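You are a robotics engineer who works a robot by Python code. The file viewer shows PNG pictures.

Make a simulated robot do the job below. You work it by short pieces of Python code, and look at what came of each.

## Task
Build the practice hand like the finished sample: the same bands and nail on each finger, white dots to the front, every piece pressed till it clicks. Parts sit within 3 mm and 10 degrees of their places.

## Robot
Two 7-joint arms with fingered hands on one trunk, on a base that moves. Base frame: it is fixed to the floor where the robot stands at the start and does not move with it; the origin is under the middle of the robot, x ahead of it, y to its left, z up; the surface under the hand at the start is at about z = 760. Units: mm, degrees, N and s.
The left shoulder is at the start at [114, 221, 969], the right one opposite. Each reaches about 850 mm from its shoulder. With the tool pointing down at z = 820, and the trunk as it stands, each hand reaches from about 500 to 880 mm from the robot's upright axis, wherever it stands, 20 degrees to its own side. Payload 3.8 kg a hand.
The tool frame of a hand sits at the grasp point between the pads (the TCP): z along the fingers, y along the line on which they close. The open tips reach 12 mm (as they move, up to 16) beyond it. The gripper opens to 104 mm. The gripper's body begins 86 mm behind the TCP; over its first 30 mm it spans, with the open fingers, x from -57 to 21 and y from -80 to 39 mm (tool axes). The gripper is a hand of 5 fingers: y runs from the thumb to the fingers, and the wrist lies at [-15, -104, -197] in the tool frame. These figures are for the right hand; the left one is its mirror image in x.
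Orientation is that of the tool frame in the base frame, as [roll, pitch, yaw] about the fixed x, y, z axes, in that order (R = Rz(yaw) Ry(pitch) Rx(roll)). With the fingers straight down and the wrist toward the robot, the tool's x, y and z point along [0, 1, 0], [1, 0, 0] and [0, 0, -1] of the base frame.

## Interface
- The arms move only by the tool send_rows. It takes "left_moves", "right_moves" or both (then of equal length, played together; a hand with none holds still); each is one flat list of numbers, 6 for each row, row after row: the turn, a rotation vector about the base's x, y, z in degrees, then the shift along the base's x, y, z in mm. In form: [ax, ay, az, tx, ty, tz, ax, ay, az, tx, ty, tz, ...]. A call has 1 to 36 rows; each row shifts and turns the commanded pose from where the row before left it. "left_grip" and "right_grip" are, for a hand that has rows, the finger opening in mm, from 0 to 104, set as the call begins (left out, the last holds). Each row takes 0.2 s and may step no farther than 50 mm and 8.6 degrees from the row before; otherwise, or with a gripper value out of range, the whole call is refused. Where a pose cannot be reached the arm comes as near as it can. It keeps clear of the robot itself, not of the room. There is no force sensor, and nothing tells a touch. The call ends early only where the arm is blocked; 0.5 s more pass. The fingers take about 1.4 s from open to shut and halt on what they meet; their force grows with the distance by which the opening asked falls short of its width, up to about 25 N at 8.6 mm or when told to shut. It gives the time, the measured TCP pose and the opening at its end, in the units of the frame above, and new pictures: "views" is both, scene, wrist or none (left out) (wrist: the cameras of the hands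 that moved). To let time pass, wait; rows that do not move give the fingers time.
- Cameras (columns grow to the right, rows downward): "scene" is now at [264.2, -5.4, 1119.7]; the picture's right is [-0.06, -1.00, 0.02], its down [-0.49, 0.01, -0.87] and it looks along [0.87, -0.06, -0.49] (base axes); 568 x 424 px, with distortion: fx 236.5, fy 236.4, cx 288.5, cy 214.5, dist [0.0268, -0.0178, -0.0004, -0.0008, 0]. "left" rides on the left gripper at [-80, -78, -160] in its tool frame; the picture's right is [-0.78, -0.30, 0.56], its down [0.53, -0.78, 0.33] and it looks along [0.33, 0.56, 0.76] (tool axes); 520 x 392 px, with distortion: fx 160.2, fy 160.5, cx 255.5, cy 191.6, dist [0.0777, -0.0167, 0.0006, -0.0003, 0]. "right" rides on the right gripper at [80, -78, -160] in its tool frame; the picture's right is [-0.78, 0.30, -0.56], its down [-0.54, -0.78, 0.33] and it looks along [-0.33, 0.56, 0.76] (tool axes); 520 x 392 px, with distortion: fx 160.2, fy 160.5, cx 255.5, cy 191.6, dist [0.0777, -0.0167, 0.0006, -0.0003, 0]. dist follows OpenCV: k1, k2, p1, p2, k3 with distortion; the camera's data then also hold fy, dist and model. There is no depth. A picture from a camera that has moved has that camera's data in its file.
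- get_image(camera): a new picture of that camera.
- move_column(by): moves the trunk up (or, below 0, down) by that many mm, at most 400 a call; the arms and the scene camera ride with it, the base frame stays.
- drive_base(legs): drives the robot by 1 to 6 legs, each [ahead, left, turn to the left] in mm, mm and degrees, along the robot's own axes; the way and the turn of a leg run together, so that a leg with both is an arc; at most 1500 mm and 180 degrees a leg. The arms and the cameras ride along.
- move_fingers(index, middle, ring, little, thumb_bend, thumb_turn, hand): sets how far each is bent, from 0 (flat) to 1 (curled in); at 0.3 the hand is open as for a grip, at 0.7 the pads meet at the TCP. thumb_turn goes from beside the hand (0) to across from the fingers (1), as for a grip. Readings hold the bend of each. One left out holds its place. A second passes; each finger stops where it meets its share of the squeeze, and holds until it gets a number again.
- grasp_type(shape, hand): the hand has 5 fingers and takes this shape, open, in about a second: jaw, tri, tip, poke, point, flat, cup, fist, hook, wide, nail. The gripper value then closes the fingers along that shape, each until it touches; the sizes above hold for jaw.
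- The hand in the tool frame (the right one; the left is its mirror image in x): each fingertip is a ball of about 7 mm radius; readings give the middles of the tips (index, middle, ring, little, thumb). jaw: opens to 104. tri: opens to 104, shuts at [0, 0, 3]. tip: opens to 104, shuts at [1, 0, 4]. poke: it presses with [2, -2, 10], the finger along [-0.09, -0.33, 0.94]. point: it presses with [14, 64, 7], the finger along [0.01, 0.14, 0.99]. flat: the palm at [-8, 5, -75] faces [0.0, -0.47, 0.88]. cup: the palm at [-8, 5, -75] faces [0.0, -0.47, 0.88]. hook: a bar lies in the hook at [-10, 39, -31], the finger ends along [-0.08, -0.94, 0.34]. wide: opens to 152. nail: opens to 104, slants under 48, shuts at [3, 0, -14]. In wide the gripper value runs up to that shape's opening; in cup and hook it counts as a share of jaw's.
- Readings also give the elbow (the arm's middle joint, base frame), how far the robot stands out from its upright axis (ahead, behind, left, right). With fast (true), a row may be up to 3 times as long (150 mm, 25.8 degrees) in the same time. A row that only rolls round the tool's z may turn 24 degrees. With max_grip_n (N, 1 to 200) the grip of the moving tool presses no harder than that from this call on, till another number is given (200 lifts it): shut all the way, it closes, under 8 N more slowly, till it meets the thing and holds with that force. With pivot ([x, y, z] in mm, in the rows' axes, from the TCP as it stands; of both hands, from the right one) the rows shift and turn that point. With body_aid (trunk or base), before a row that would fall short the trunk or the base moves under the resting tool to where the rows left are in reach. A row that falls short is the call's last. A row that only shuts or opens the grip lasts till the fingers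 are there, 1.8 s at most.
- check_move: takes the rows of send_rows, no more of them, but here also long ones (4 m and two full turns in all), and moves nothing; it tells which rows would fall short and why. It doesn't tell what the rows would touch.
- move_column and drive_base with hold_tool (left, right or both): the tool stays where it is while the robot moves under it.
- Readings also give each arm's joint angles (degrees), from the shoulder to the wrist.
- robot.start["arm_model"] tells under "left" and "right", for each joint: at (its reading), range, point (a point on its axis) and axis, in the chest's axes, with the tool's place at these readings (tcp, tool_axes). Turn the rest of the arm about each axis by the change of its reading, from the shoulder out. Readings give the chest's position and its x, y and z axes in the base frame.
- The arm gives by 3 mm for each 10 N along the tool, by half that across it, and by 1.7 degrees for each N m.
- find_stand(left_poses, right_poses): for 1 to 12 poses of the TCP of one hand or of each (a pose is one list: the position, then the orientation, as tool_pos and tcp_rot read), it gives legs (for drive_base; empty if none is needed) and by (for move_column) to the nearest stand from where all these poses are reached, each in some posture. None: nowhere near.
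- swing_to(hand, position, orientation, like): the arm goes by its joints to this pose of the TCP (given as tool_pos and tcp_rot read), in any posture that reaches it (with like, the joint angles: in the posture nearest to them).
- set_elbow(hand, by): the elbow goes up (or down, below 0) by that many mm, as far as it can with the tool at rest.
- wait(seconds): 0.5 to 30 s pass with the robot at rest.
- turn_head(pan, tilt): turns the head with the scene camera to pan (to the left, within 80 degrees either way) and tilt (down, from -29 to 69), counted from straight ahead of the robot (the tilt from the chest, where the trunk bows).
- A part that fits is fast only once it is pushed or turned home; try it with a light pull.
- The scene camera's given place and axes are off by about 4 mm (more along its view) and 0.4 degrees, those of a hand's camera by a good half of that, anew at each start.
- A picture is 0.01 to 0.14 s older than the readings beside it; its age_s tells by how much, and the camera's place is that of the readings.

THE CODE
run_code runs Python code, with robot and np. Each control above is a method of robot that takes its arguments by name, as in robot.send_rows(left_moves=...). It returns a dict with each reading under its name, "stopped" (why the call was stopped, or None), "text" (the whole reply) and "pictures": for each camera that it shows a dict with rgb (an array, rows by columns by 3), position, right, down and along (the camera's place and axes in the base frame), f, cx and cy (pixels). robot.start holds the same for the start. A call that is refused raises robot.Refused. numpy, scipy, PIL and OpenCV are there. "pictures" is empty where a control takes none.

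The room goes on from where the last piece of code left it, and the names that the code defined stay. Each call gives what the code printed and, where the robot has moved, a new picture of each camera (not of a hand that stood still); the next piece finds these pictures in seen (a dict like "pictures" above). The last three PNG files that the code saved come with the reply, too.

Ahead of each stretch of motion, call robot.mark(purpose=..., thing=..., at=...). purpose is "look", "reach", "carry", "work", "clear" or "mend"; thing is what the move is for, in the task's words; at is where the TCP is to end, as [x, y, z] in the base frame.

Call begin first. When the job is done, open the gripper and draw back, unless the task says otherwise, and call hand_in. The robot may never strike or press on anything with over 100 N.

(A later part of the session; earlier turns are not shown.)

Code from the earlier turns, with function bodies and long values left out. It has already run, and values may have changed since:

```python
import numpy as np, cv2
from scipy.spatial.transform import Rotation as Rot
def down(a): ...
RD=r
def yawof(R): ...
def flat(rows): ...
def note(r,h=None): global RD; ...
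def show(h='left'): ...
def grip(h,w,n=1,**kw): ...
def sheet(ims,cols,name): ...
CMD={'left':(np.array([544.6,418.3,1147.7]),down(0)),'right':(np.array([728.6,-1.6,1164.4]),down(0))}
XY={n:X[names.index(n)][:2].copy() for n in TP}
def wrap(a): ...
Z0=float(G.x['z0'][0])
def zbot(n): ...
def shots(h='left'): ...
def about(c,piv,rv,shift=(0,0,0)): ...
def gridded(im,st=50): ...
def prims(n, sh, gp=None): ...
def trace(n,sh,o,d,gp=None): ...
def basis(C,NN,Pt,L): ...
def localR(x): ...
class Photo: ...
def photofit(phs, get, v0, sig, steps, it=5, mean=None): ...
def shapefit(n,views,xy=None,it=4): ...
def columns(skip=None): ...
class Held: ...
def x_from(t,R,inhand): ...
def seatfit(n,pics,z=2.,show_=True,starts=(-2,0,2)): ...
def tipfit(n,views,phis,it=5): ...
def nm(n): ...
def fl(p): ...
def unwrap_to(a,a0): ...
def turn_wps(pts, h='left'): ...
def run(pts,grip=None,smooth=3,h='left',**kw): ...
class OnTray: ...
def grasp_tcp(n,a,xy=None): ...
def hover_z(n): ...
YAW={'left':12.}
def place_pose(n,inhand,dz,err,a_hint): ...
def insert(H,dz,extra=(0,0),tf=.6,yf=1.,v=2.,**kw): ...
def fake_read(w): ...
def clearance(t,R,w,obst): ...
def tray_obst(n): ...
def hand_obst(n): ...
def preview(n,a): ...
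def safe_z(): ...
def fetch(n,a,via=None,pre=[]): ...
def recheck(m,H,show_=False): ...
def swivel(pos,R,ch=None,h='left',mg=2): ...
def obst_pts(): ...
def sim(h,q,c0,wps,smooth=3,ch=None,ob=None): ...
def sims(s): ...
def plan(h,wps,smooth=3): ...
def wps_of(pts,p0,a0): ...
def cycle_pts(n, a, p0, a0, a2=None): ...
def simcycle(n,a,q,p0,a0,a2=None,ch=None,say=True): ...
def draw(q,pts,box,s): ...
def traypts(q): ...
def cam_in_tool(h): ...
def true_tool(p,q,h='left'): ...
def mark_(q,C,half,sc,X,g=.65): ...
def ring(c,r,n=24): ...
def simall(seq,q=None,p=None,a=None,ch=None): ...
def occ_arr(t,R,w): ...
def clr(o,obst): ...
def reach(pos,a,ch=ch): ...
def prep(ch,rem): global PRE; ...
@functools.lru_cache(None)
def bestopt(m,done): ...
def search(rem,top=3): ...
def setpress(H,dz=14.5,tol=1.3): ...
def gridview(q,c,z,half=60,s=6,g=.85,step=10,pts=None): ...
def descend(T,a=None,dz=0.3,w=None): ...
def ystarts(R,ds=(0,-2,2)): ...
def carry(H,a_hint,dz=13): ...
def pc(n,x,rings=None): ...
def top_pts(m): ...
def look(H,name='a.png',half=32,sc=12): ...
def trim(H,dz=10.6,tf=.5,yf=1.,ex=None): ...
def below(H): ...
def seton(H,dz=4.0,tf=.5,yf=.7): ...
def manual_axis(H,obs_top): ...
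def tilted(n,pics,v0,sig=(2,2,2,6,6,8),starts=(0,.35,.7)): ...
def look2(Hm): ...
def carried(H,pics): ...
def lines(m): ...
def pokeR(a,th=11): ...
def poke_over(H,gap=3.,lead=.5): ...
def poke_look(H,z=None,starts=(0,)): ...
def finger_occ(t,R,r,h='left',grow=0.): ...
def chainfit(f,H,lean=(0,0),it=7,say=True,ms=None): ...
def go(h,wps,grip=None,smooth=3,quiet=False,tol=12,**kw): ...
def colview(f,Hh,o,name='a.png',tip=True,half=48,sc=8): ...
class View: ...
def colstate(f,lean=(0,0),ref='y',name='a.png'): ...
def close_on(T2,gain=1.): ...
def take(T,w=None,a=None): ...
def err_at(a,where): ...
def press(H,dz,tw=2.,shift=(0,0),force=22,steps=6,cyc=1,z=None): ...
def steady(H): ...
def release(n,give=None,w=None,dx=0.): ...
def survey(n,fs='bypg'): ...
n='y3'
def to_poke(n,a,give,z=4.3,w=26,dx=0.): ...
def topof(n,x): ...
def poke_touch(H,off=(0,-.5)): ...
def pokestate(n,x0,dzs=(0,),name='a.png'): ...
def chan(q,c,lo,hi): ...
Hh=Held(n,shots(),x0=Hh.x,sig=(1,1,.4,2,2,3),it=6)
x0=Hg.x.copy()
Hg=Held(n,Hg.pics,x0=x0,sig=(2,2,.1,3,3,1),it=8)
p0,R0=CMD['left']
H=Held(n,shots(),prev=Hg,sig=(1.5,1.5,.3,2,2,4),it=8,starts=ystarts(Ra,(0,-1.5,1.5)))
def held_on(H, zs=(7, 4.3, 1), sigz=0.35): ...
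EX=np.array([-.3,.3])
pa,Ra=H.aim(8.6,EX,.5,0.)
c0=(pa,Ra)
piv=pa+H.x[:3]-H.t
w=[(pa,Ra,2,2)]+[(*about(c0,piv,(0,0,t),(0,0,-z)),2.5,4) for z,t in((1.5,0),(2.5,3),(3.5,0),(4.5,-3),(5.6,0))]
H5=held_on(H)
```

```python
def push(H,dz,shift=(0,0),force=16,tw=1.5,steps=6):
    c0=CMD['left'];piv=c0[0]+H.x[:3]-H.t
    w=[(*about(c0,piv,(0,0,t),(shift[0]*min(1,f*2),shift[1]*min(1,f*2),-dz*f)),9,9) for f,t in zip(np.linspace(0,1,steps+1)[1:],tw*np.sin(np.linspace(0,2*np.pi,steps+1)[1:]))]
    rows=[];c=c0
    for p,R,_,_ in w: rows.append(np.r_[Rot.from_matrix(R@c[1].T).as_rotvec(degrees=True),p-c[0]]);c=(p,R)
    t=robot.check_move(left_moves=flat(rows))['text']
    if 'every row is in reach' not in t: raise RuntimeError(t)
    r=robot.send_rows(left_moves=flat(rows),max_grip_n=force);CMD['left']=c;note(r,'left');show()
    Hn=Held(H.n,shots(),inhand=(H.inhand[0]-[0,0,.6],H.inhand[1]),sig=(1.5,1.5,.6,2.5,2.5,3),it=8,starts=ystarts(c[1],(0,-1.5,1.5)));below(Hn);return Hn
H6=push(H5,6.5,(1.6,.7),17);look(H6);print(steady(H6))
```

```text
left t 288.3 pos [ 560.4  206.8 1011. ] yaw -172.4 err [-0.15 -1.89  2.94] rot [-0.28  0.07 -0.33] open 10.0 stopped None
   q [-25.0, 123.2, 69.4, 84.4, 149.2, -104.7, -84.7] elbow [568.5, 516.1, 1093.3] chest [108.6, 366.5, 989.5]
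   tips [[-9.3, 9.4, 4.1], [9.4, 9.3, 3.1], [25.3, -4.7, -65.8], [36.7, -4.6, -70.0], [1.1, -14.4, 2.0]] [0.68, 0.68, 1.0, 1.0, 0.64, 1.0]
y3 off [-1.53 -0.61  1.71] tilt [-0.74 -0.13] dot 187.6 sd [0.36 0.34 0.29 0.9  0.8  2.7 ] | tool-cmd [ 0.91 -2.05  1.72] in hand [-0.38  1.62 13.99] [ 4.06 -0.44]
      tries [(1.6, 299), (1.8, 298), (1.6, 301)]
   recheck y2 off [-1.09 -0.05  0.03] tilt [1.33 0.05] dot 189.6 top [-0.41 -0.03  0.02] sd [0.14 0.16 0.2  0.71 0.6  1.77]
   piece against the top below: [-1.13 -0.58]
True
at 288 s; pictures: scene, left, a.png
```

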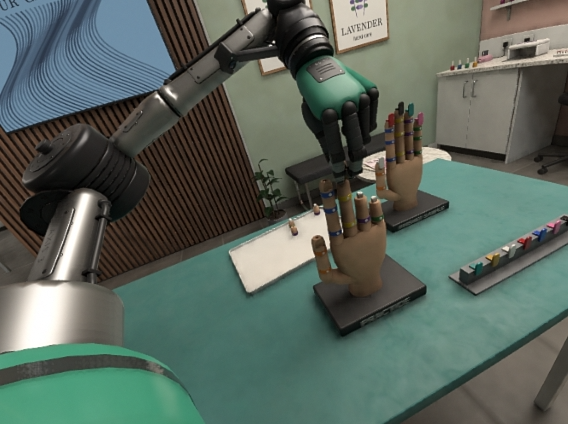

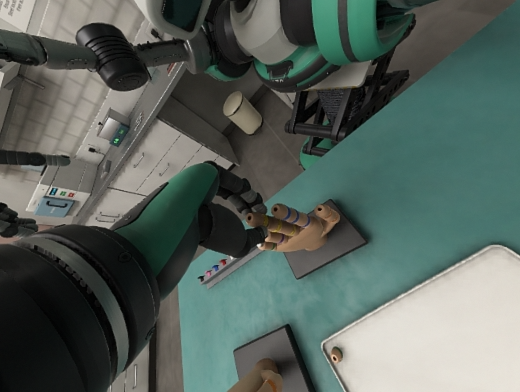

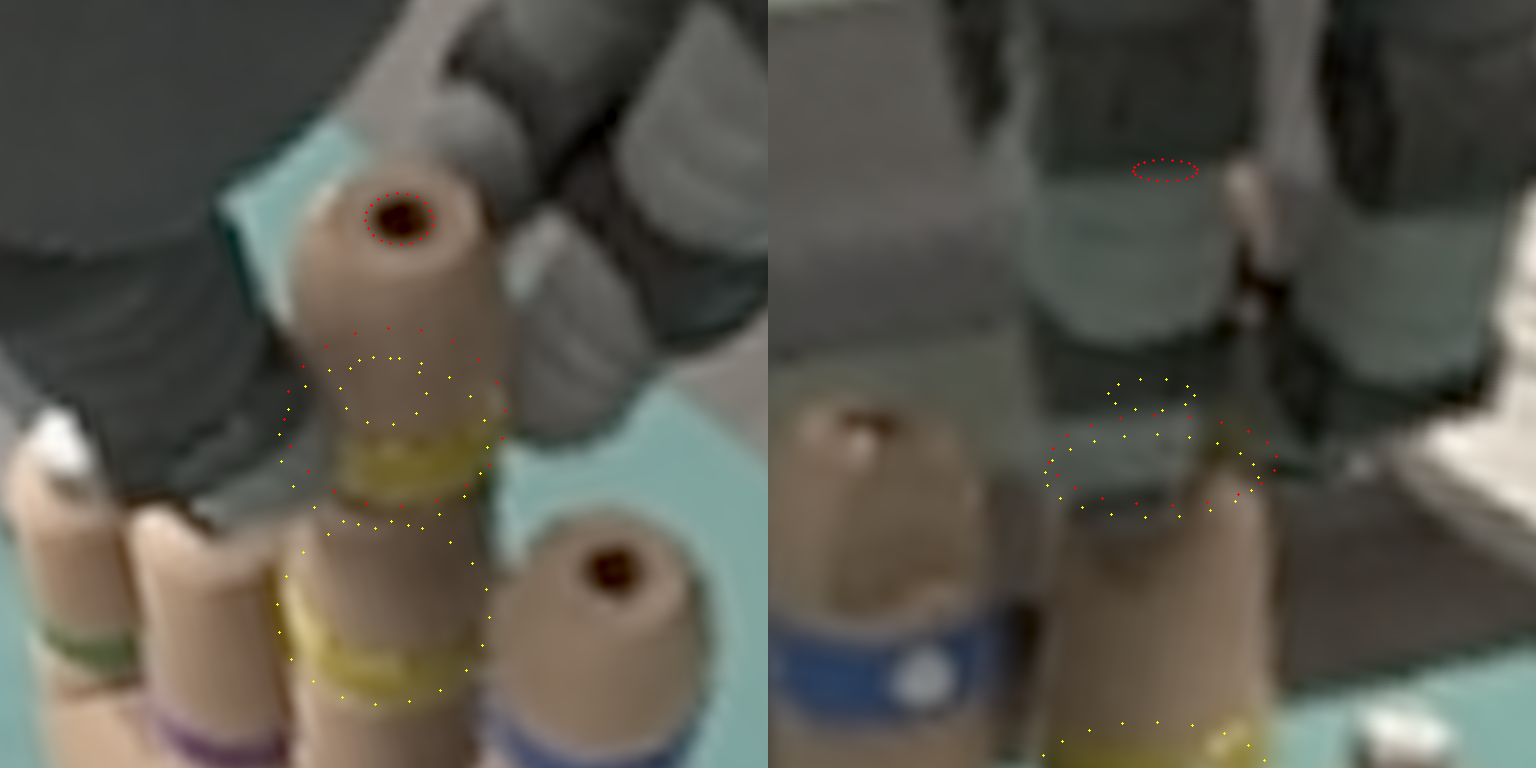

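```python
H7=push(H6,5.5,(.9,.2),19);look(H7);print(steady(H7))
```

```text
left t 289.7 pos [ 560.6  206.7 1007.6] yaw -172.6 err [-0.85 -2.19  5.04] rot [-0.25 -0.13 -0.51] open 9.4 stopped None
   q [-25.2, 122.8, 69.0, 85.1, 148.9, -104.3, -85.0] elbow [572.5, 514.2, 1096.2] chest [108.4, 366.3, 989.5]
   tips [[-8.2, 11.4, 4.2], [8.5, 8.6, 3.5], [25.3, -4.7, -65.8], [36.7, -4.6, -70.0], [1.1, -14.4, 2.0]] [0.67, 0.69, 1.0, 1.0, 0.64, 1.0]
y3 off [-1.09 -0.25 -2.08] tilt [-0.52  1.88] dot 185.8 sd [0.39 0.36 0.29 0.99 0.89 2.71] | tool-cmd [ 0.61 -1.8   3.21] in hand [-0.26  1.77 13.78] [ 1.96 -0.87]
      tries [(-1.9, 323), (-1.7, 322), (-2.0, 322)]
   recheck y2 off [-0.08  0.39  0.29] tilt [-2.35  0.07] dot 190.7 top [-1.27  0.42  0.26] sd [0.14 0.21 0.17 0.76 0.81 2.17]
   piece against the top below: [ 0.18 -0.67]
True
at 290 s; pictures: scene, left, a.png
```

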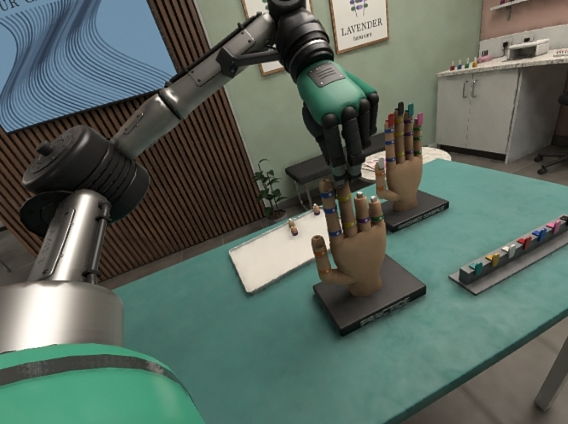

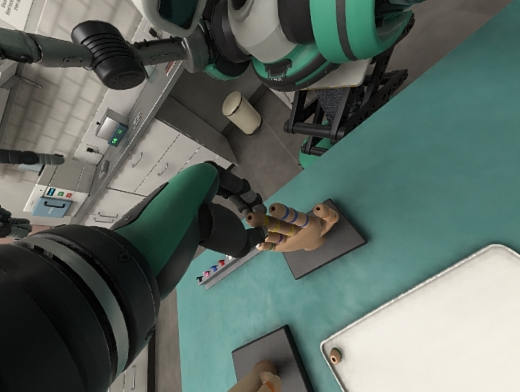

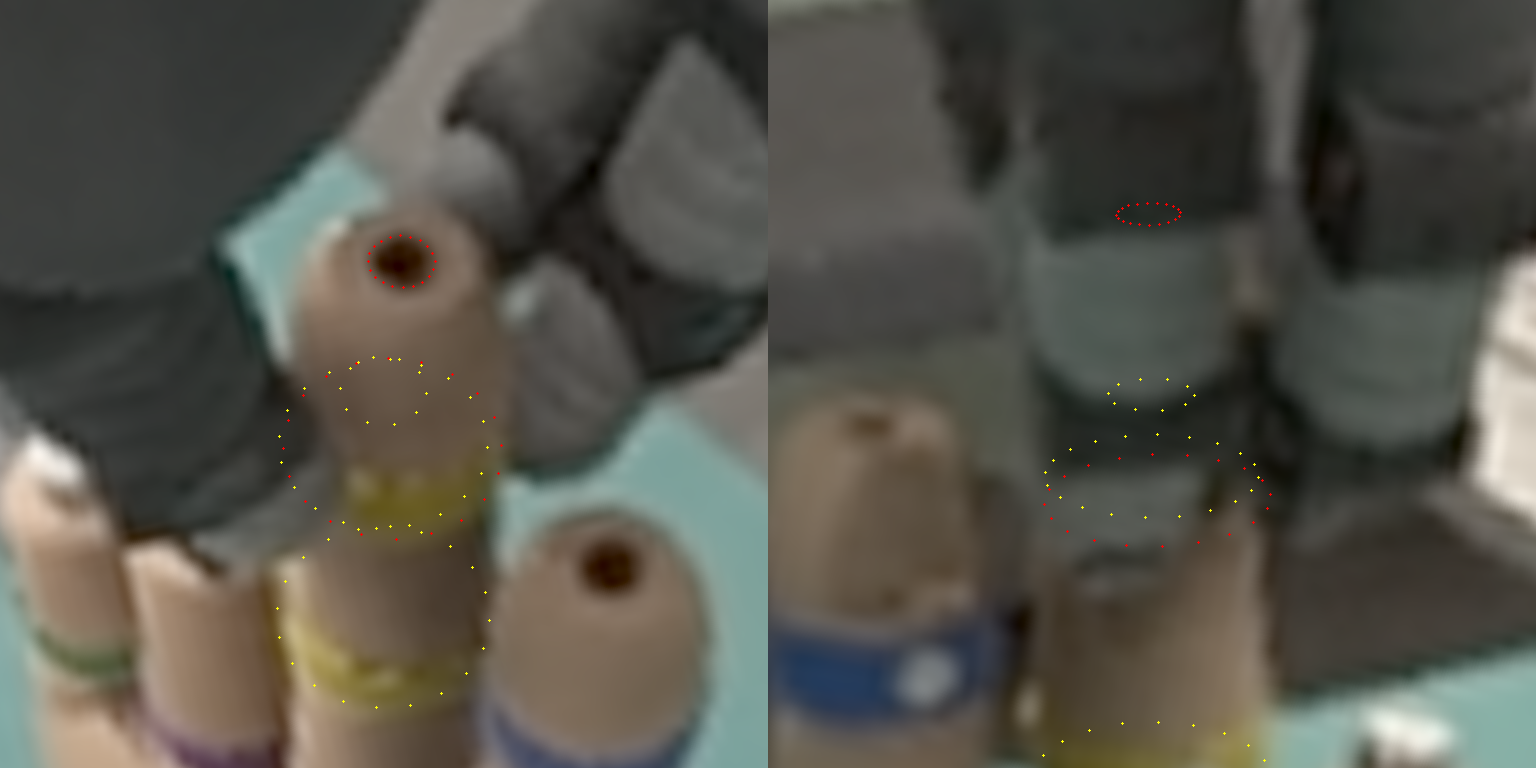

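```python
V=release('y3',5.5,w=30,dx=-.6)
```

```text
6 rows: every row is in reach | model: arm clearance 157, ik err 0.3, lowest elbow 1092, margin 3, max step 5, q end [ -23.  129.   70.   75.  153. -112.  -81.] elbow [ 562.  489. 1114.]
   tool-cmd [ 2.38 -2.21 -3.3 ]
    b1 foot [-0.91 -0.08 -0.42] tilt [2.23 0.04] dot 190.0 top [ 0.64 -0.05 -0.45] cost 1.08
    b2 foot [-0.51 -0.16 -0.15] tilt [2.08 1.61] dot 196.1 top [ 0.4   0.55 -0.18] cost 0.92
    b3 foot [-0.53 -0.03 -0.15] tilt [2.06 1.23] dot 193.3 top [ 0.33  0.49 -0.17] cost 0.56
    y1 foot [-0.32 -0.05  0.06] tilt [-0.22  0.53] dot 197.2 top [-0.49  0.37  0.05] cost 0.76
    y2 foot [-0.01  0.42  0.32] tilt [-1.35 -0.62] dot 191.4 top [-0.7   0.11  0.31] cost 0.79
    y3 foot [-0.4   0.21 -0.43] tilt [1.35 2.27] dot 186.1 top [ 0.21  1.25 -0.45] cost 0.55
    p1 foot [-0.57 -0.16 -0.18] tilt [0.56 0.67] dot 189.5 top [-0.16  0.33 -0.18] cost 0.81
    g1 foot [-0.48  0.42  0.47] tilt [2.33 2.3 ] dot 194.6 top [0.86 1.74 0.41] cost 0.81
at 293 s; pictures: scene, left, a.png
```

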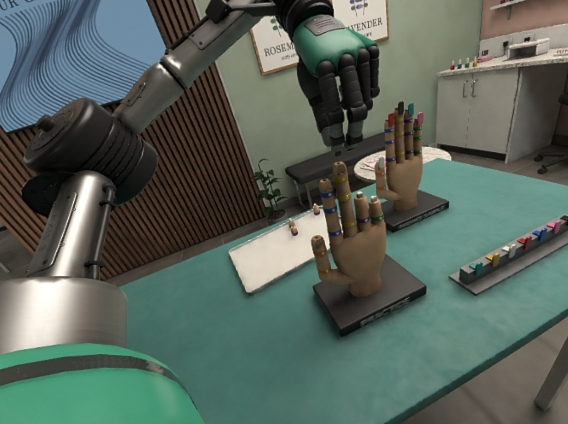

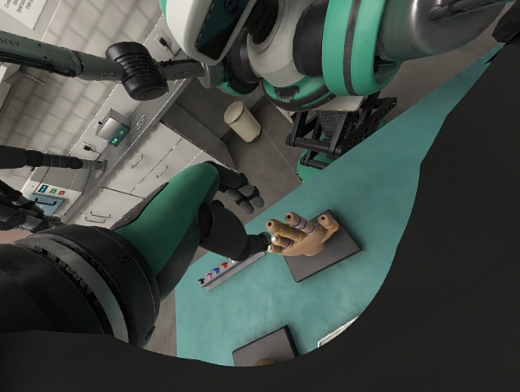

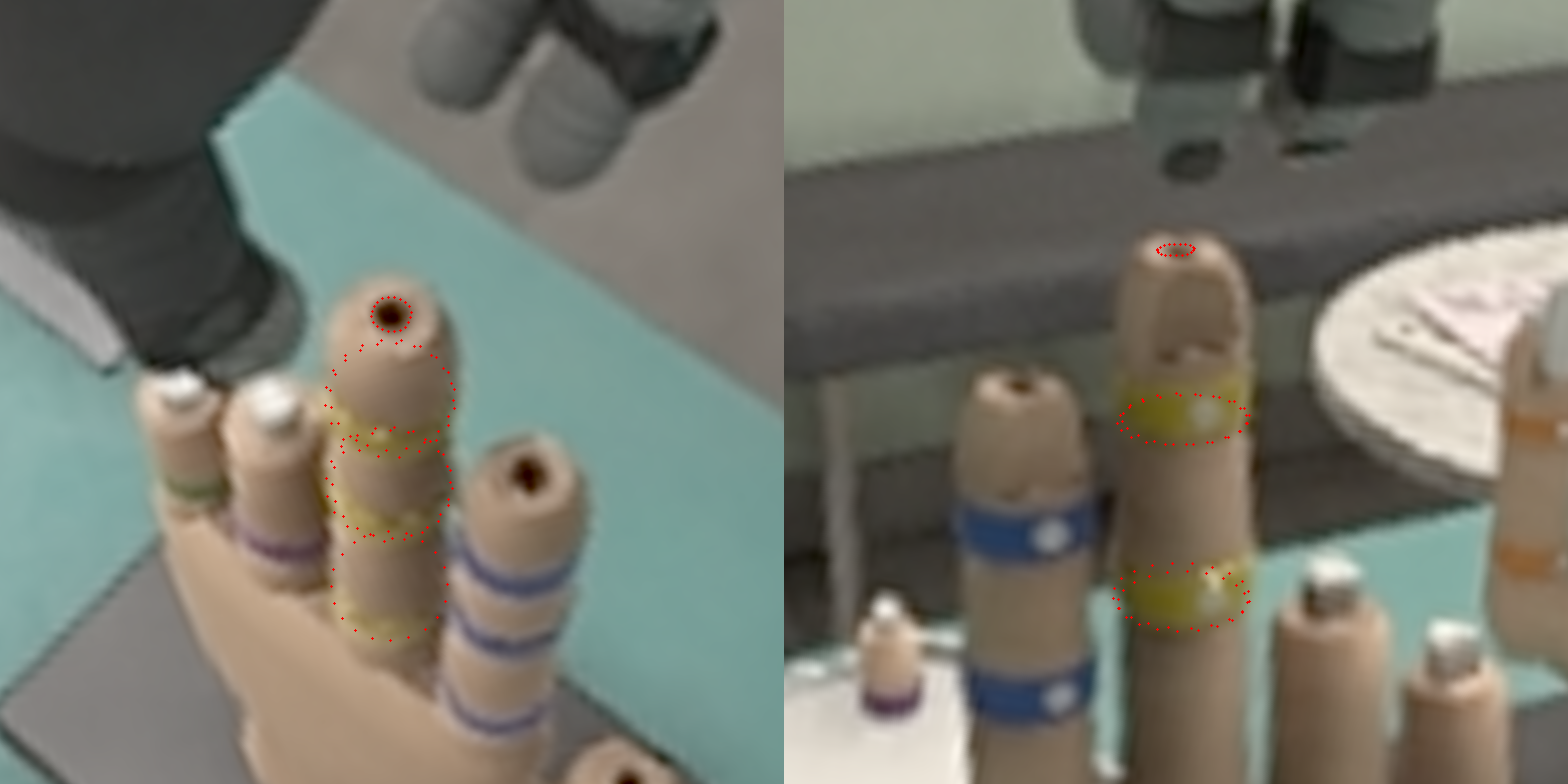

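```python
n='p2'
for a in (-85,-80,-75): preview(n,a)
q_,p_,a_,s1,s2=simcycle(n,-78,RD['left_joint angles'],CMD['left'][0],YAW['left'])
assert max(s1['err'],s2['err'])<1 and min(s1['ez'],s2['ez'])>930
def rimview(T,a):
    g=grasp_tcp(T.n,a);fp=np.vstack([ring(g+down(a)@np.array(x),9) for x in np.array(RD['left_fingertips'])[[0,1,4]]]);sheet([gridview(T.Q[0],XY[T.n],Z0+7,56,5,pts=fp)]+T.ims(35,8)[:1],2,'a.png')
T=fetch(n,-78);rimview(T,-78)
```

```text
p2 pick yaw -85 clear (np.float64(36.5), 'g2') | place yaw -159 clear shut (np.float64(6.1), 'y2') open (np.float64(10.7), 'y2')
p2 pick yaw -80 clear (np.float64(35.2), 'g2') | place yaw -154 clear shut (np.float64(7.4), 'y2') open (np.float64(11.1), 'y2')
p2 pick yaw -75 clear (np.float64(34.3), 'g2') | place yaw -149 clear shut (np.float64(6.7), 'y2') open (np.float64(9.4), 'y2')
  p2 a -78->-152 fetch: arm clearance 157, ik err 0.1, lowest elbow 1006, margin 3, max step 7, q end [-55. 127.  55.  37. 144. -60. -57.] elbow [ 596.  463. 1006.] 
      carry: arm clearance 136, ik err 0.2, lowest elbow 1006, margin 11, max step 8, q end [ -21.  128.   67.   76.  151. -101.  -66.] elbow [ 560.  498. 1118.]
16 rows: every row is in reach | model: arm clearance 160, ik err 0.3, lowest elbow 1020, margin 3, max step 5, q end [-51. 128.  55.  36. 143. -63. -55.] elbow [ 594.  462. 1020.]
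left t 296.5 pos [896.9 209.  816.6] yaw -78.1 err [ 0.01 -3.04 -0.3 ] rot [-0.2   0.47 -0.1 ] open 28.1 stopped None
   q [-51.7, 128.2, 55.3, 34.9, 143.3, -63.7, -55.6] elbow [593.6, 459.7, 1017.9] chest [109.5, 365.6, 988.5]
   tips [[-9.7, 21.8, 4.2], [8.9, 23.1, 4.2], [24.7, -7.6, -56.5], [35.6, -7.8, -62.0], [1.0, -22.8, 4.0]] [0.58, 0.58, 0.95, 0.96, 0.6, 1.0]
p2 moved [ 0.06 -0.52] dot 265.7 (was 265.8) sd [0.11 0.12 1.17] tool-cmd [ 0.07 -2.31  0.48] in hand [ 1.03 -0.47 55.47]
at 296 s; pictures: scene, left, a.png
```

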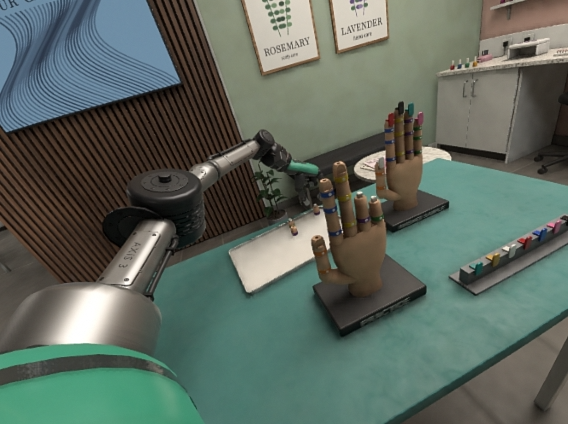

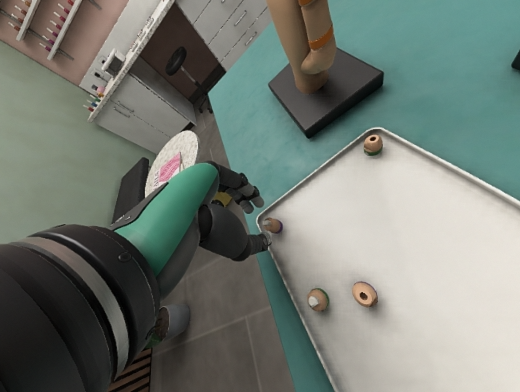

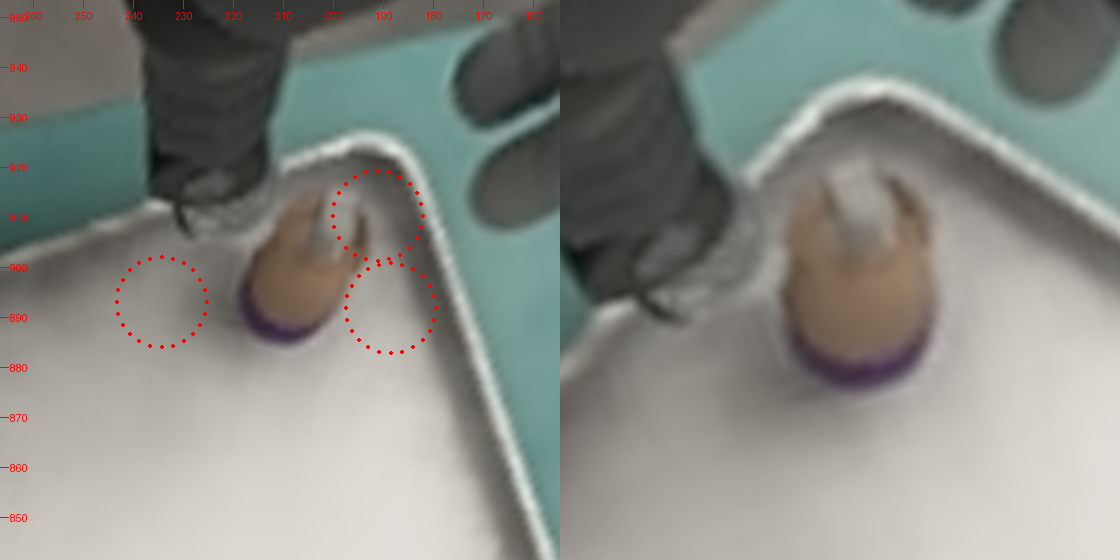

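```python
T2,H3=take(T,27);sheet(H3.ims(28,7),4,'a.png')
```

```text
6 rows: every row is in reach | model: arm clearance 158, ik err 0.1, lowest elbow 1006, margin 11, max step 1, q end [-55. 127.  55.  38. 144. -60. -57.] elbow [ 596.  465. 1006.]
left t 297.9 pos [897.3 211.9 781.9] yaw -78.1 err [ 0.33 -1.83 -0.42] rot [-0.2   0.47 -0.1 ] open 25.9 stopped None
   q [-55.6, 127.4, 56.2, 35.7, 144.6, -60.6, -57.6] elbow [597.0, 458.4, 1007.7] chest [109.6, 365.7, 988.4]
   tips [[-9.2, 19.5, 3.8], [9.1, 21.6, 4.2], [24.7, -7.6, -56.5], [35.6, -7.8, -62.0], [-0.1, -22.7, 3.6]] [0.59, 0.6, 0.95, 0.96, 0.6, 1.0]
p2 moved [-1.39 -0.28] dot 265.8 (was 265.8) sd [0.08 0.1  1.16] tool-cmd [ 1.27 -0.18 -2.36] in hand [-2.61  2.65 18.08]
left t 299.7 pos [893.7 210.6 781.7] yaw -78.1 err [-0.5  -1.72 -0.62] rot [-0.26  0.25 -0.1 ] open 9.4 stopped None
   q [-54.8, 126.7, 55.8, 37.7, 143.9, -59.8, -56.7] elbow [596.7, 463.6, 1004.7] chest [109.6, 365.6, 988.4]
   tips [[-9.7, 12.0, 4.1], [7.3, 13.8, 3.9], [25.1, -6.9, -57.0], [35.7, -8.5, -63.9], [0.2, -12.9, 3.4]] [0.66, 0.64, 0.96, 0.97, 0.66, 1.0]
p2 off [ 329.8    28.89 -196.06] tilt [ 1.16 -1.57] dot 266.2 sd [0.26 0.3  0.32 0.6  0.7  3.49] | tool-cmd [ 1.4  -0.23 -2.29] in hand [ 0.9   1.57 18.11] [0.49 1.7 ]
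      tries [(-196.1, 378), (-195.8, 386), (-196.2, 436)]
at 300 s; pictures: scene, left, a.png
```

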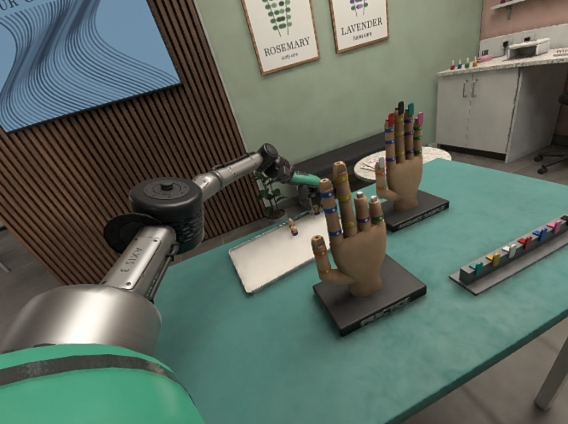

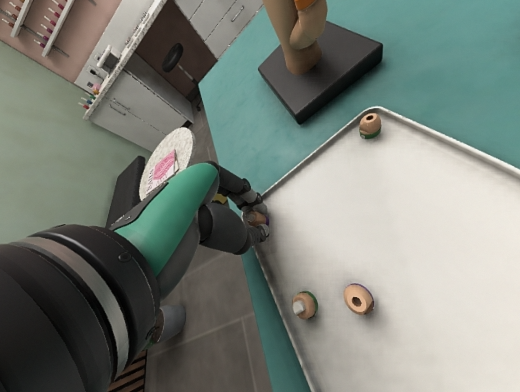

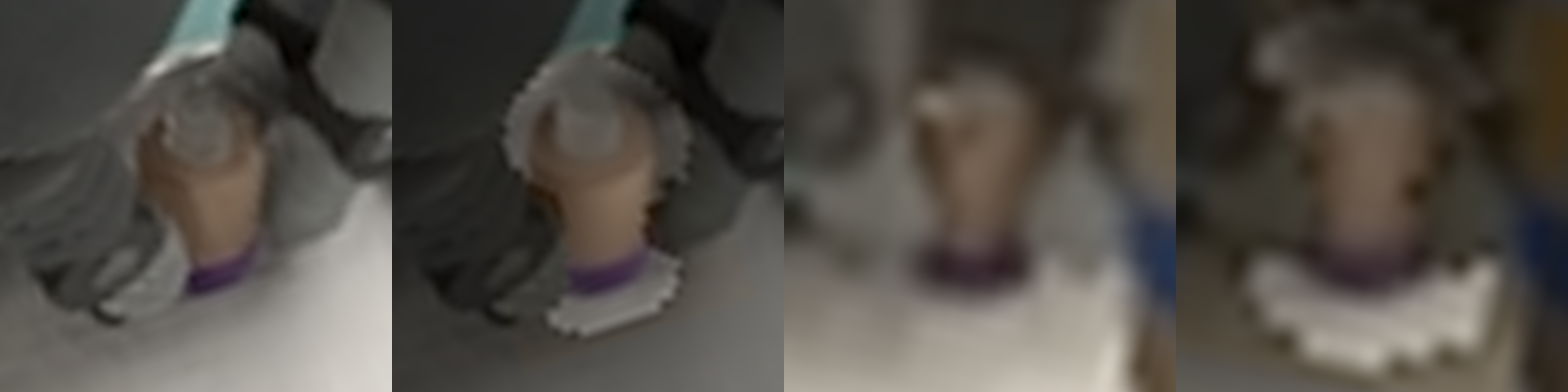

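```python
def err_at(a,where):
    if where=='tray': return np.array([0.,-1.,-.3])
    return np.array([-.5,-1.8,-.3]) if abs(wrap(a))<90 else np.array([1.2,-1.3,-2.])
H3.inhand=(np.array([1.2,2.,19.]),H3.inhand[1])
H=carry(H3,-152,14);tp=below(H);look(H);print(RD['left_fingertips'])
```

```text
22 rows: every row is in reach | model: arm clearance 144, ik err 0.2, lowest elbow 1008, margin 12, max step 6, q end [-24. 122.  65.  87. 147. -94. -68.] elbow [ 571.  520. 1090.]
left t 304.6 pos [567.2 184.2 992.3] yaw -151.9 err [ 0.29 -0.95 -0.67] rot [0.22 0.23 0.09] open 11.1 stopped None
   q [-24.4, 121.9, 65.6, 86.3, 147.3, -93.8, -68.4] elbow [570.9, 516.3, 1090.6] chest [109.5, 365.6, 988.4]
   tips [[-8.9, 10.4, 4.3], [8.5, 14.6, 4.5], [24.4, -5.4, -65.7], [36.5, -6.0, -70.7], [0.2, -12.9, 3.4]] [0.67, 0.65, 1.0, 1.0, 0.66, 1.0]
p2 off [-1.29  0.57 14.22] tilt [ 0.49 -2.16] dot 192.4 sd [0.22 0.2  0.11 0.5  0.54 3.98] | tool-cmd [ 1.14 -0.84 -1.46] in hand [ 0.65  3.03 19.31] [1.75 0.6 ]
      tries [(14.2, 464), (14.2, 459), (14.5, 478)]
   recheck p1 off [-0.36 -0.2  -0.08] tilt [-0.98  1.17] dot 188.3 top [-1.09  0.66 -0.1 ] sd [0.16 0.15 0.14 0.39 0.26 1.07]
   piece against the top below: [-0.2  -0.09]
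[[-8.9, 10.4, 4.3], [8.5, 14.6, 4.5], [24.4, -5.4, -65.7], [36.5, -6.0, -70.7], [0.2, -12.9, 3.4]]
at 305 s; pictures: scene, left, a.png
```

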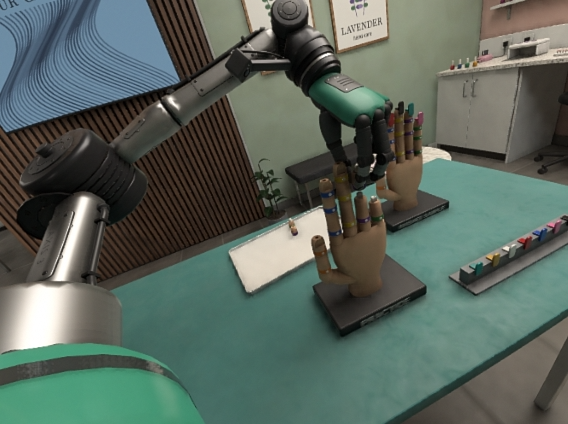

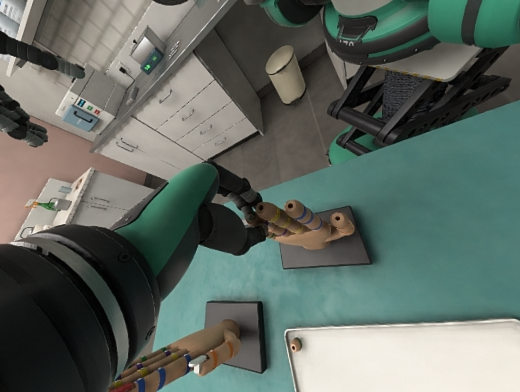

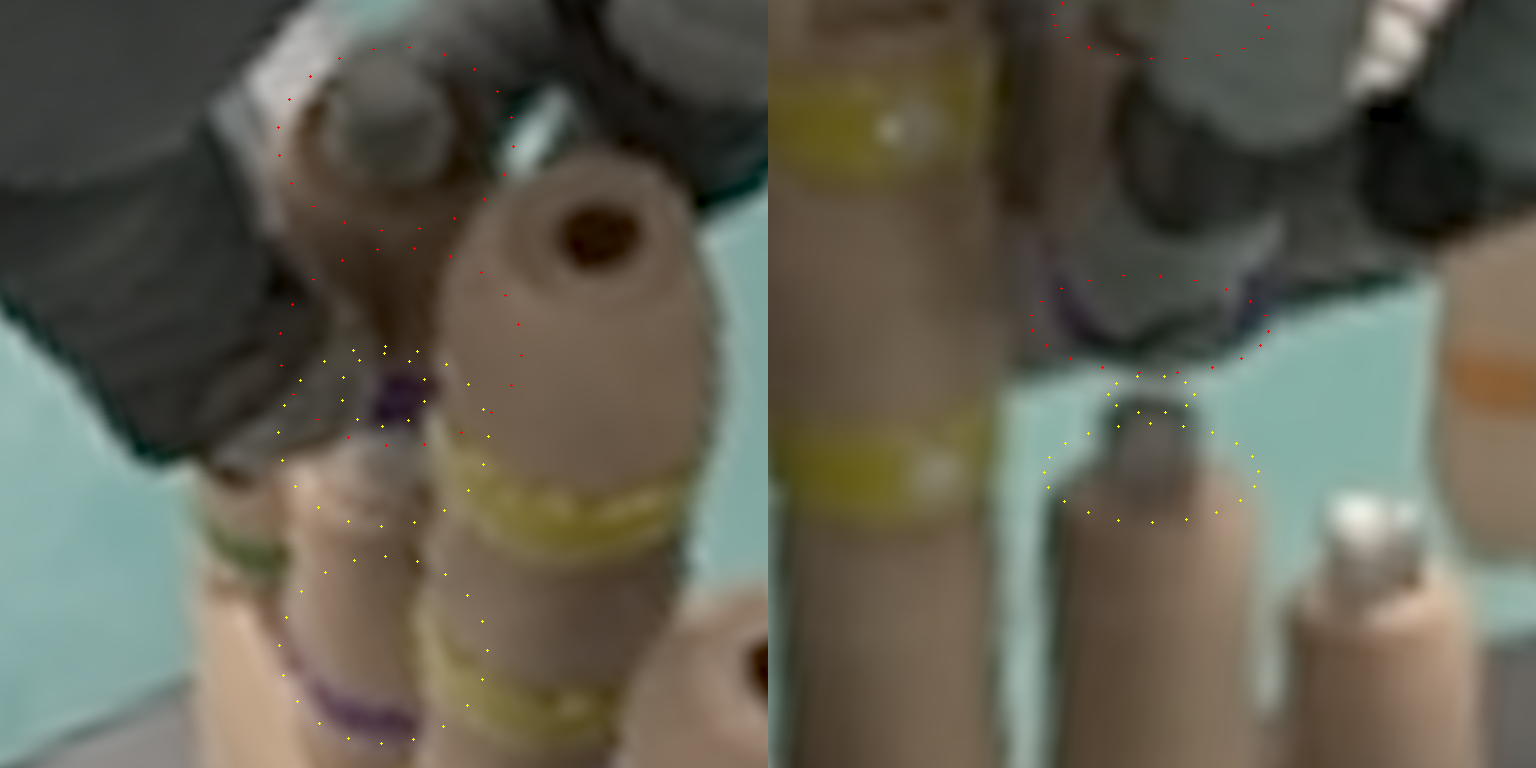

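```python
def enter(H,ex,tf=.5,dyaw=0.,tw=3.5,deep=5.8,z0=8.8):
    n=H.n;pa,Ra=H.aim(z0,ex,tf,0.);c0=(pa,Ra);piv=pa+(Ra@H.cmd[1].T)@(H.x[:3]-H.t);c0=about(c0,piv,(0,0,dyaw))
    w=[(*c0,2.5,2.5)]+[(*about(c0,piv,(0,0,t),(0,0,-z*deep/5.6)),2.5,4.5) for z,t in((1.5,0),(2.5,tw),(3.5,0),(4.5,-tw),(5.6,0))]
    robot.mark(purpose="work",thing="press on the "+nm(n),at=fl(w[-1][0]))
    assert plan('left',w,1);go('left',w,smooth=1);YAW['left']=unwrap_to(yawof(c0[1]),YAW['left']);H5=held_on(H);below(H5);return H5
H5=enter(H,(-.8,.4),.5,-2.);look(H5)
```

```text
6 rows: every row is in reach | model: arm clearance 137, ik err 0.2, lowest elbow 1085, margin 17, max step 4, q end [-25. 121.  66.  88. 147. -93. -71.] elbow [ 573.  522. 1085.]
left t 306.2 pos [566.1 184.2 983.3] yaw -154.2 err [-1.29 -1.06  1.58] rot [ 0.06  0.04 -0.21] open 11.5 stopped None
   q [-25.2, 121.1, 65.5, 87.5, 147.0, -93.1, -71.2] elbow [570.8, 524.3, 1086.3] chest [108.3, 366.6, 989.6]
   tips [[-8.3, 11.5, 3.7], [9.5, 13.2, 2.9], [24.4, -5.4, -65.7], [36.5, -6.0, -70.7], [0.2, -12.9, 3.4]] [0.68, 0.66, 1.0, 1.0, 0.66, 1.0]
p2 off [0.07 0.43 5.27] tilt [-2.12 -0.16] dot 189.9 sd [0.33 0.2  0.19 0.8  0.56 2.61] | tool-cmd [ 0.75 -0.55  0.13] in hand [ 1.41  2.   18.65] [0.05 2.32]
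      tries [(5.3, 557), (5.2, 556), (5.2, 575)]
   recheck p1 off [-0.12 -0.25 -0.35] tilt [-0.45  0.29] dot 188.6 top [-0.45 -0.04 -0.35] sd [0.14 0.14 0.15 0.49 0.3  1.23]
   piece against the top below: [0.52 0.47]
at 306 s; pictures: scene, left, a.png
```

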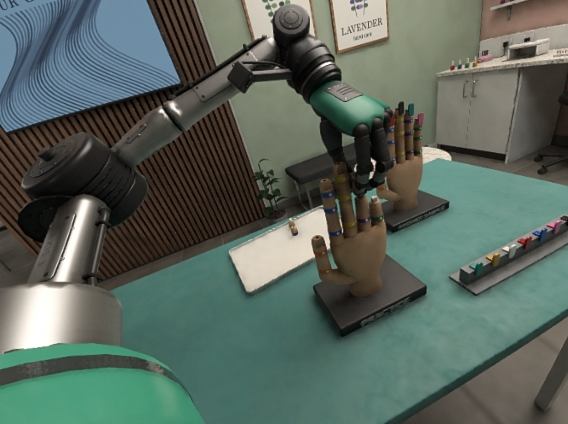

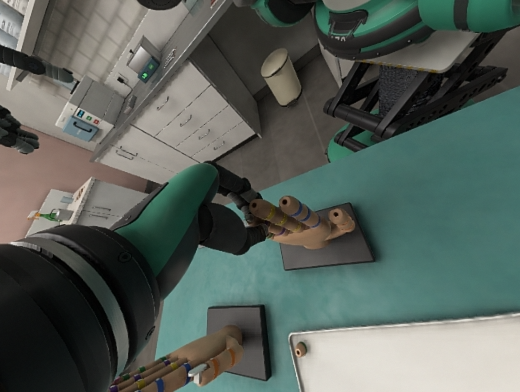

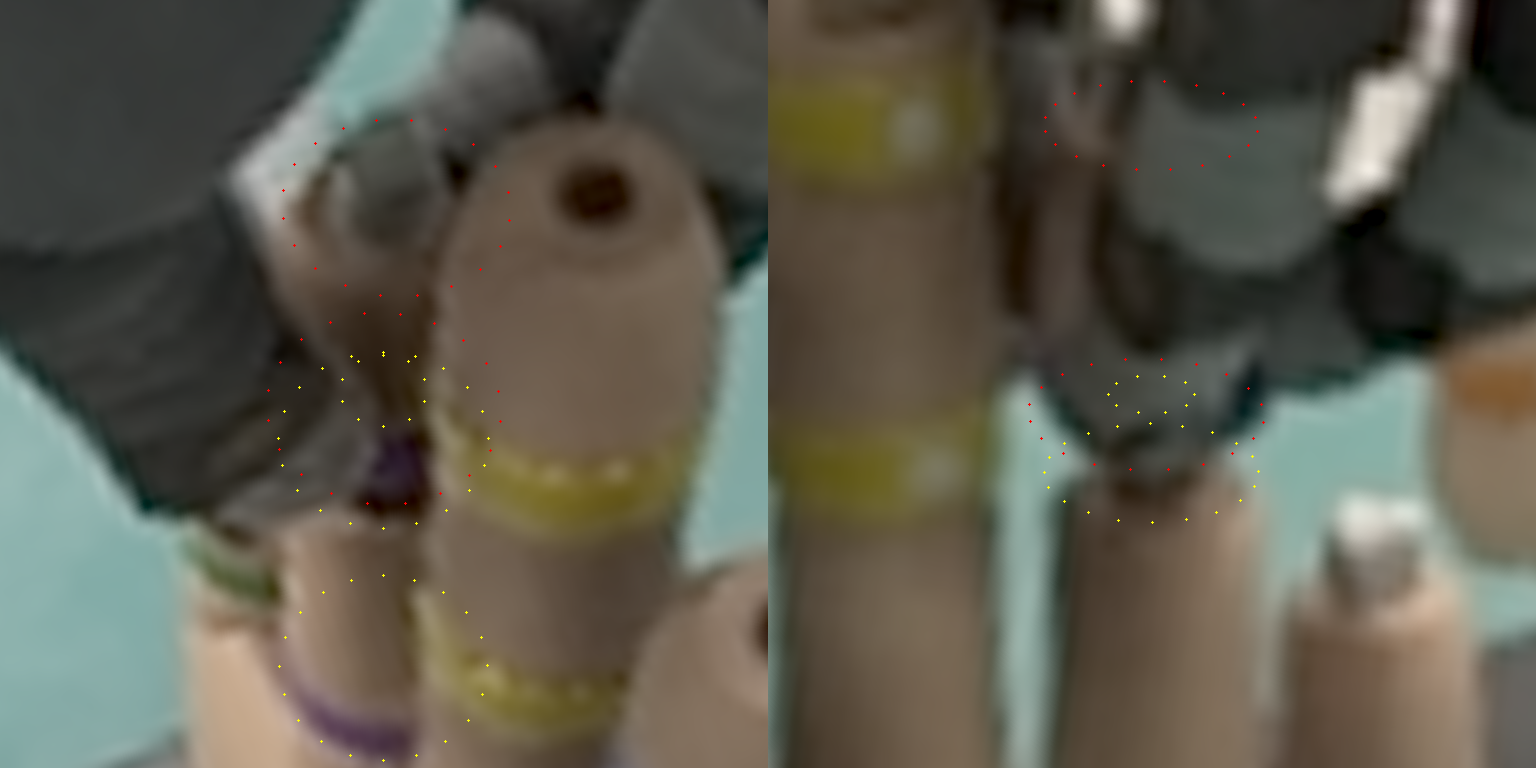

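```python
H6=push(H5,6,(.6,0),17,2.);look(H6,'b.png');print(steady(H6))
if steady(H6) and H6.off[2]<4.8:
    H7=push(H6,6,(.7,0),20);look(H7);print(steady(H7))
```

```text
left t 307.6 pos [566.  183.3 980.4] yaw -154.2 err [-1.99 -1.96  4.68] rot [-0.08 -0.14 -0.21] open 11.9 stopped None
   q [-25.3, 120.8, 65.3, 87.9, 146.8, -92.6, -71.6] elbow [570.5, 523.7, 1087.3] chest [107.6, 366.2, 989.7]
   tips [[-8.5, 12.5, 3.3], [9.5, 13.2, 2.9], [24.4, -5.4, -65.7], [36.5, -6.0, -70.7], [0.0, -12.2, 3.1]] [0.68, 0.66, 1.0, 1.0, 0.66, 1.0]
p2 off [ 0.64 -1.19  3.31] tilt [-4.29  1.13] dot 189.7 sd [0.39 0.24 0.21 0.87 0.62 2.6 ] | tool-cmd [ 0.13 -0.9   3.53] in hand [ 2.74  2.01 18.05] [-1.78  3.72]
      tries [(3.3, 550), (3.8, 553), (3.3, 547)]
   recheck p1 off [-0.28 -0.26 -0.25] tilt [-0.18 -0.15] dot 186.7 top [-0.42 -0.37 -0.25] sd [0.15 0.13 0.15 0.52 0.3  1.18]
   piece against the top below: [ 1.06 -0.82]
True
left t 309.0 pos [566.3 184.  976.3] yaw -154.2 err [-2.39 -1.26  6.58] rot [-0.26 -0.23 -0.21] open 10.5 stopped None
   q [-25.4, 120.4, 65.0, 88.6, 146.4, -92.0, -71.8] elbow [573.2, 523.9, 1084.2] chest [107.4, 366.3, 989.8]
   tips [[-8.6, 10.5, 3.5], [9.5, 13.2, 2.9], [24.4, -5.4, -65.7], [36.5, -6.0, -70.7], [0.0, -12.2, 3.1]] [0.68, 0.66, 1.0, 1.0, 0.66, 1.0]
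p2 off [ 0.23  0.38 -0.84] tilt [-3.22 -1.36] dot 189.5 sd [0.42 0.24 0.26 0.91 0.6  2.41] | tool-cmd [-0.85 -0.9   4.52] in hand [ 1.17  1.51 17.16] [1.27 3.67]
      tries [(-0.9, 468), (-0.9, 461), (-0.7, 475)]
   recheck p1 off [-0.49 -0.04 -0.07] tilt [-0.12 -0.63] dot 187.5 top [-0.58 -0.5  -0.08] sd [0.15 0.17 0.17 0.66 0.4  1.35]
   piece against the top below: [0.81 0.88]
True
at 309 s; pictures: scene, left, b.png, a.png
```

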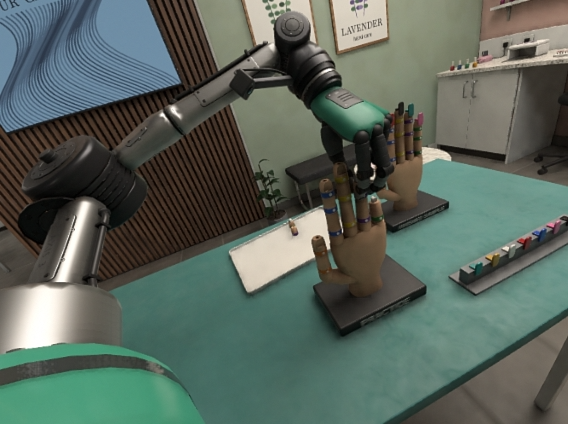

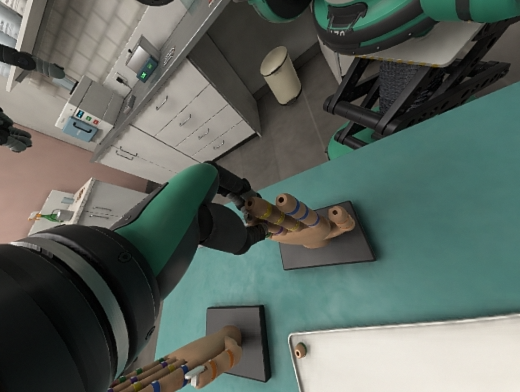

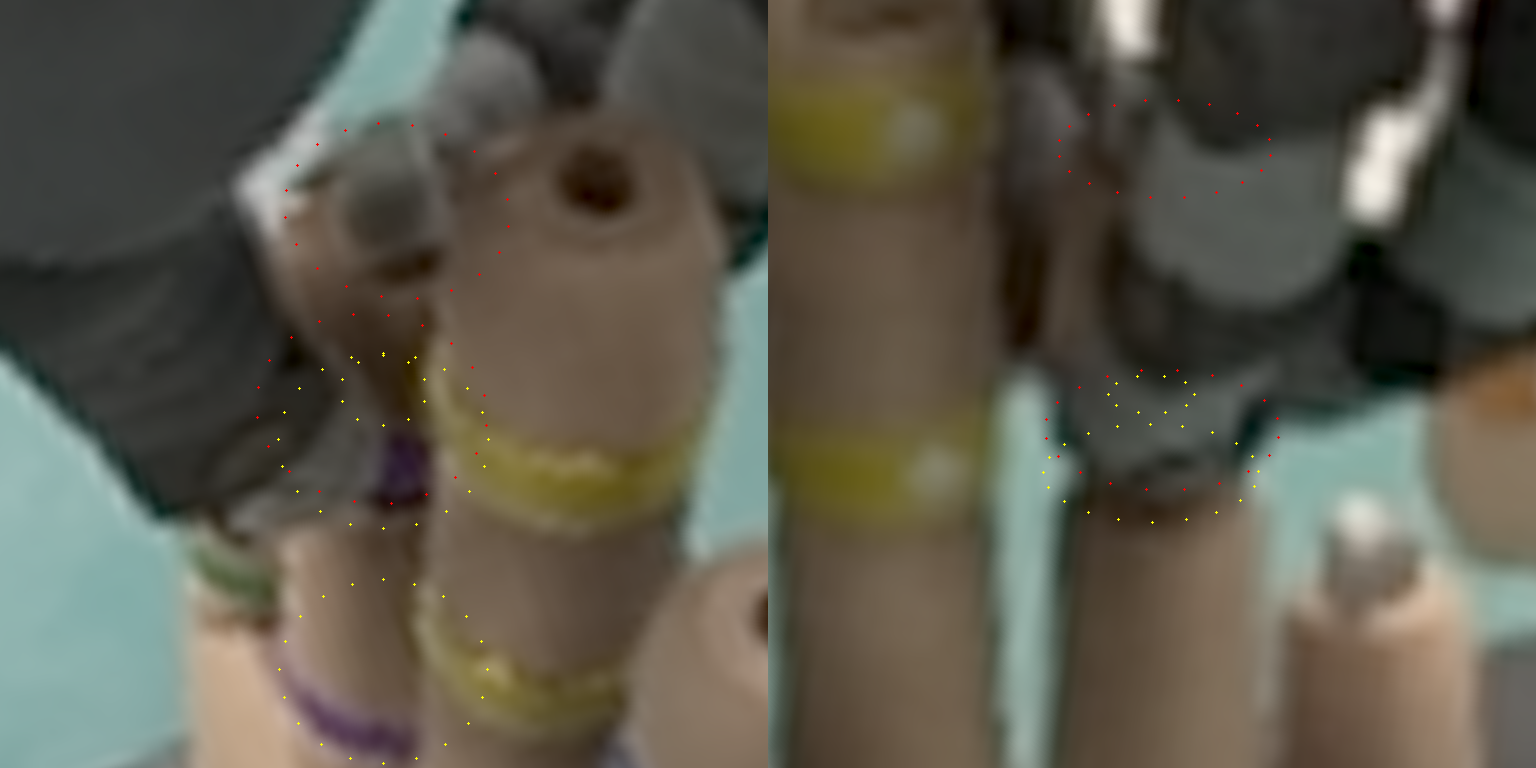

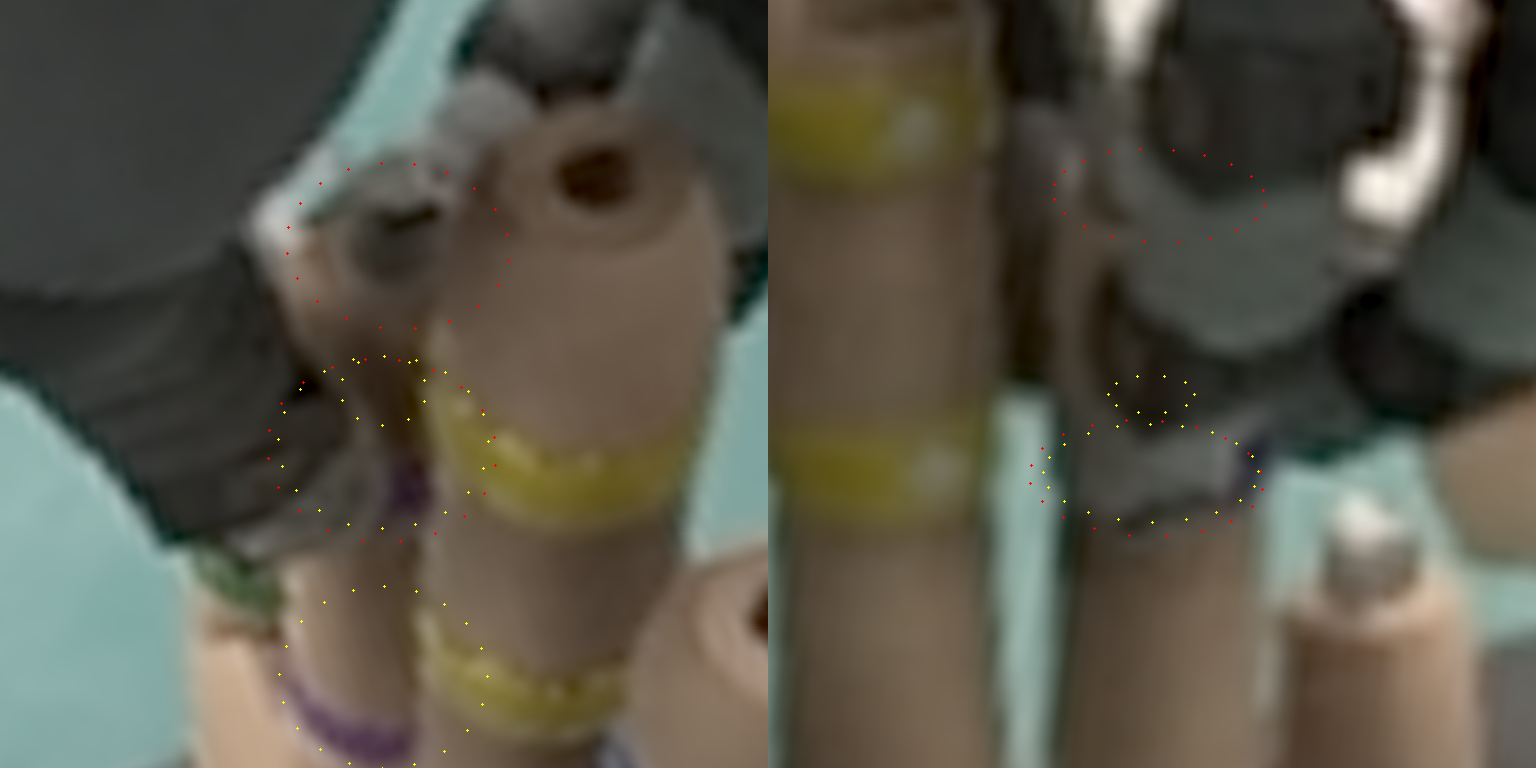

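```python
V=release('p2',6.5,w=26,dx=-.3)
```

```text
8 rows: every row is in reach | model: arm clearance 133, ik err 0.2, lowest elbow 1084, margin 13, max step 4, q end [ -22.  128.   68.   75.  151. -102.  -69.] elbow [ 559.  496. 1118.]
   tool-cmd [ 1.48 -0.68 -2.76]
    b1 foot [-0.87 -0.04 -0.16] tilt [ 0.79 -0.07] dot 189.7 top [-0.32 -0.09 -0.17] cost 0.94
    b2 foot [-0.42 -0.12 -0.06] tilt [0.21 1.68] dot 196.4 top [-0.33  0.62 -0.08] cost 1.02
    b3 foot [-0.5  -0.24 -0.02] tilt [1.15 2.19] dot 191.5 top [-0.02  0.69 -0.05] cost 0.53
    y1 foot [ 0.08 -0.07 -0.24] tilt [-1.08  0.84] dot 196.9 top [-0.77  0.59 -0.25] cost 0.83
    y2 foot [-0.02  0.58 -0.05] tilt [-0.7  -0.63] dot 192.4 top [-0.37  0.26 -0.05] cost 0.84
    y3 foot [-0.53  0.3  -0.74] tilt [0.44 0.91] dot 182.3 top [-0.33  0.72 -0.75] cost 0.53
    p1 foot [-0.17 -0.18  0.27] tilt [-1.31  0.76] dot 187.7 top [-1.14  0.37  0.26] cost 0.45
    p2 foot [-0.63  0.23 -0.21] tilt [ 0.23 -0.92] dot 190.6 top [-0.52 -0.2  -0.21] cost 1.01
    g1 foot [-1.36  1.14  0.33] tilt [3.88 1.15] dot 196.3 top [0.87 1.8  0.25] cost 0.82
at 313 s; pictures: scene, left, a.png
```

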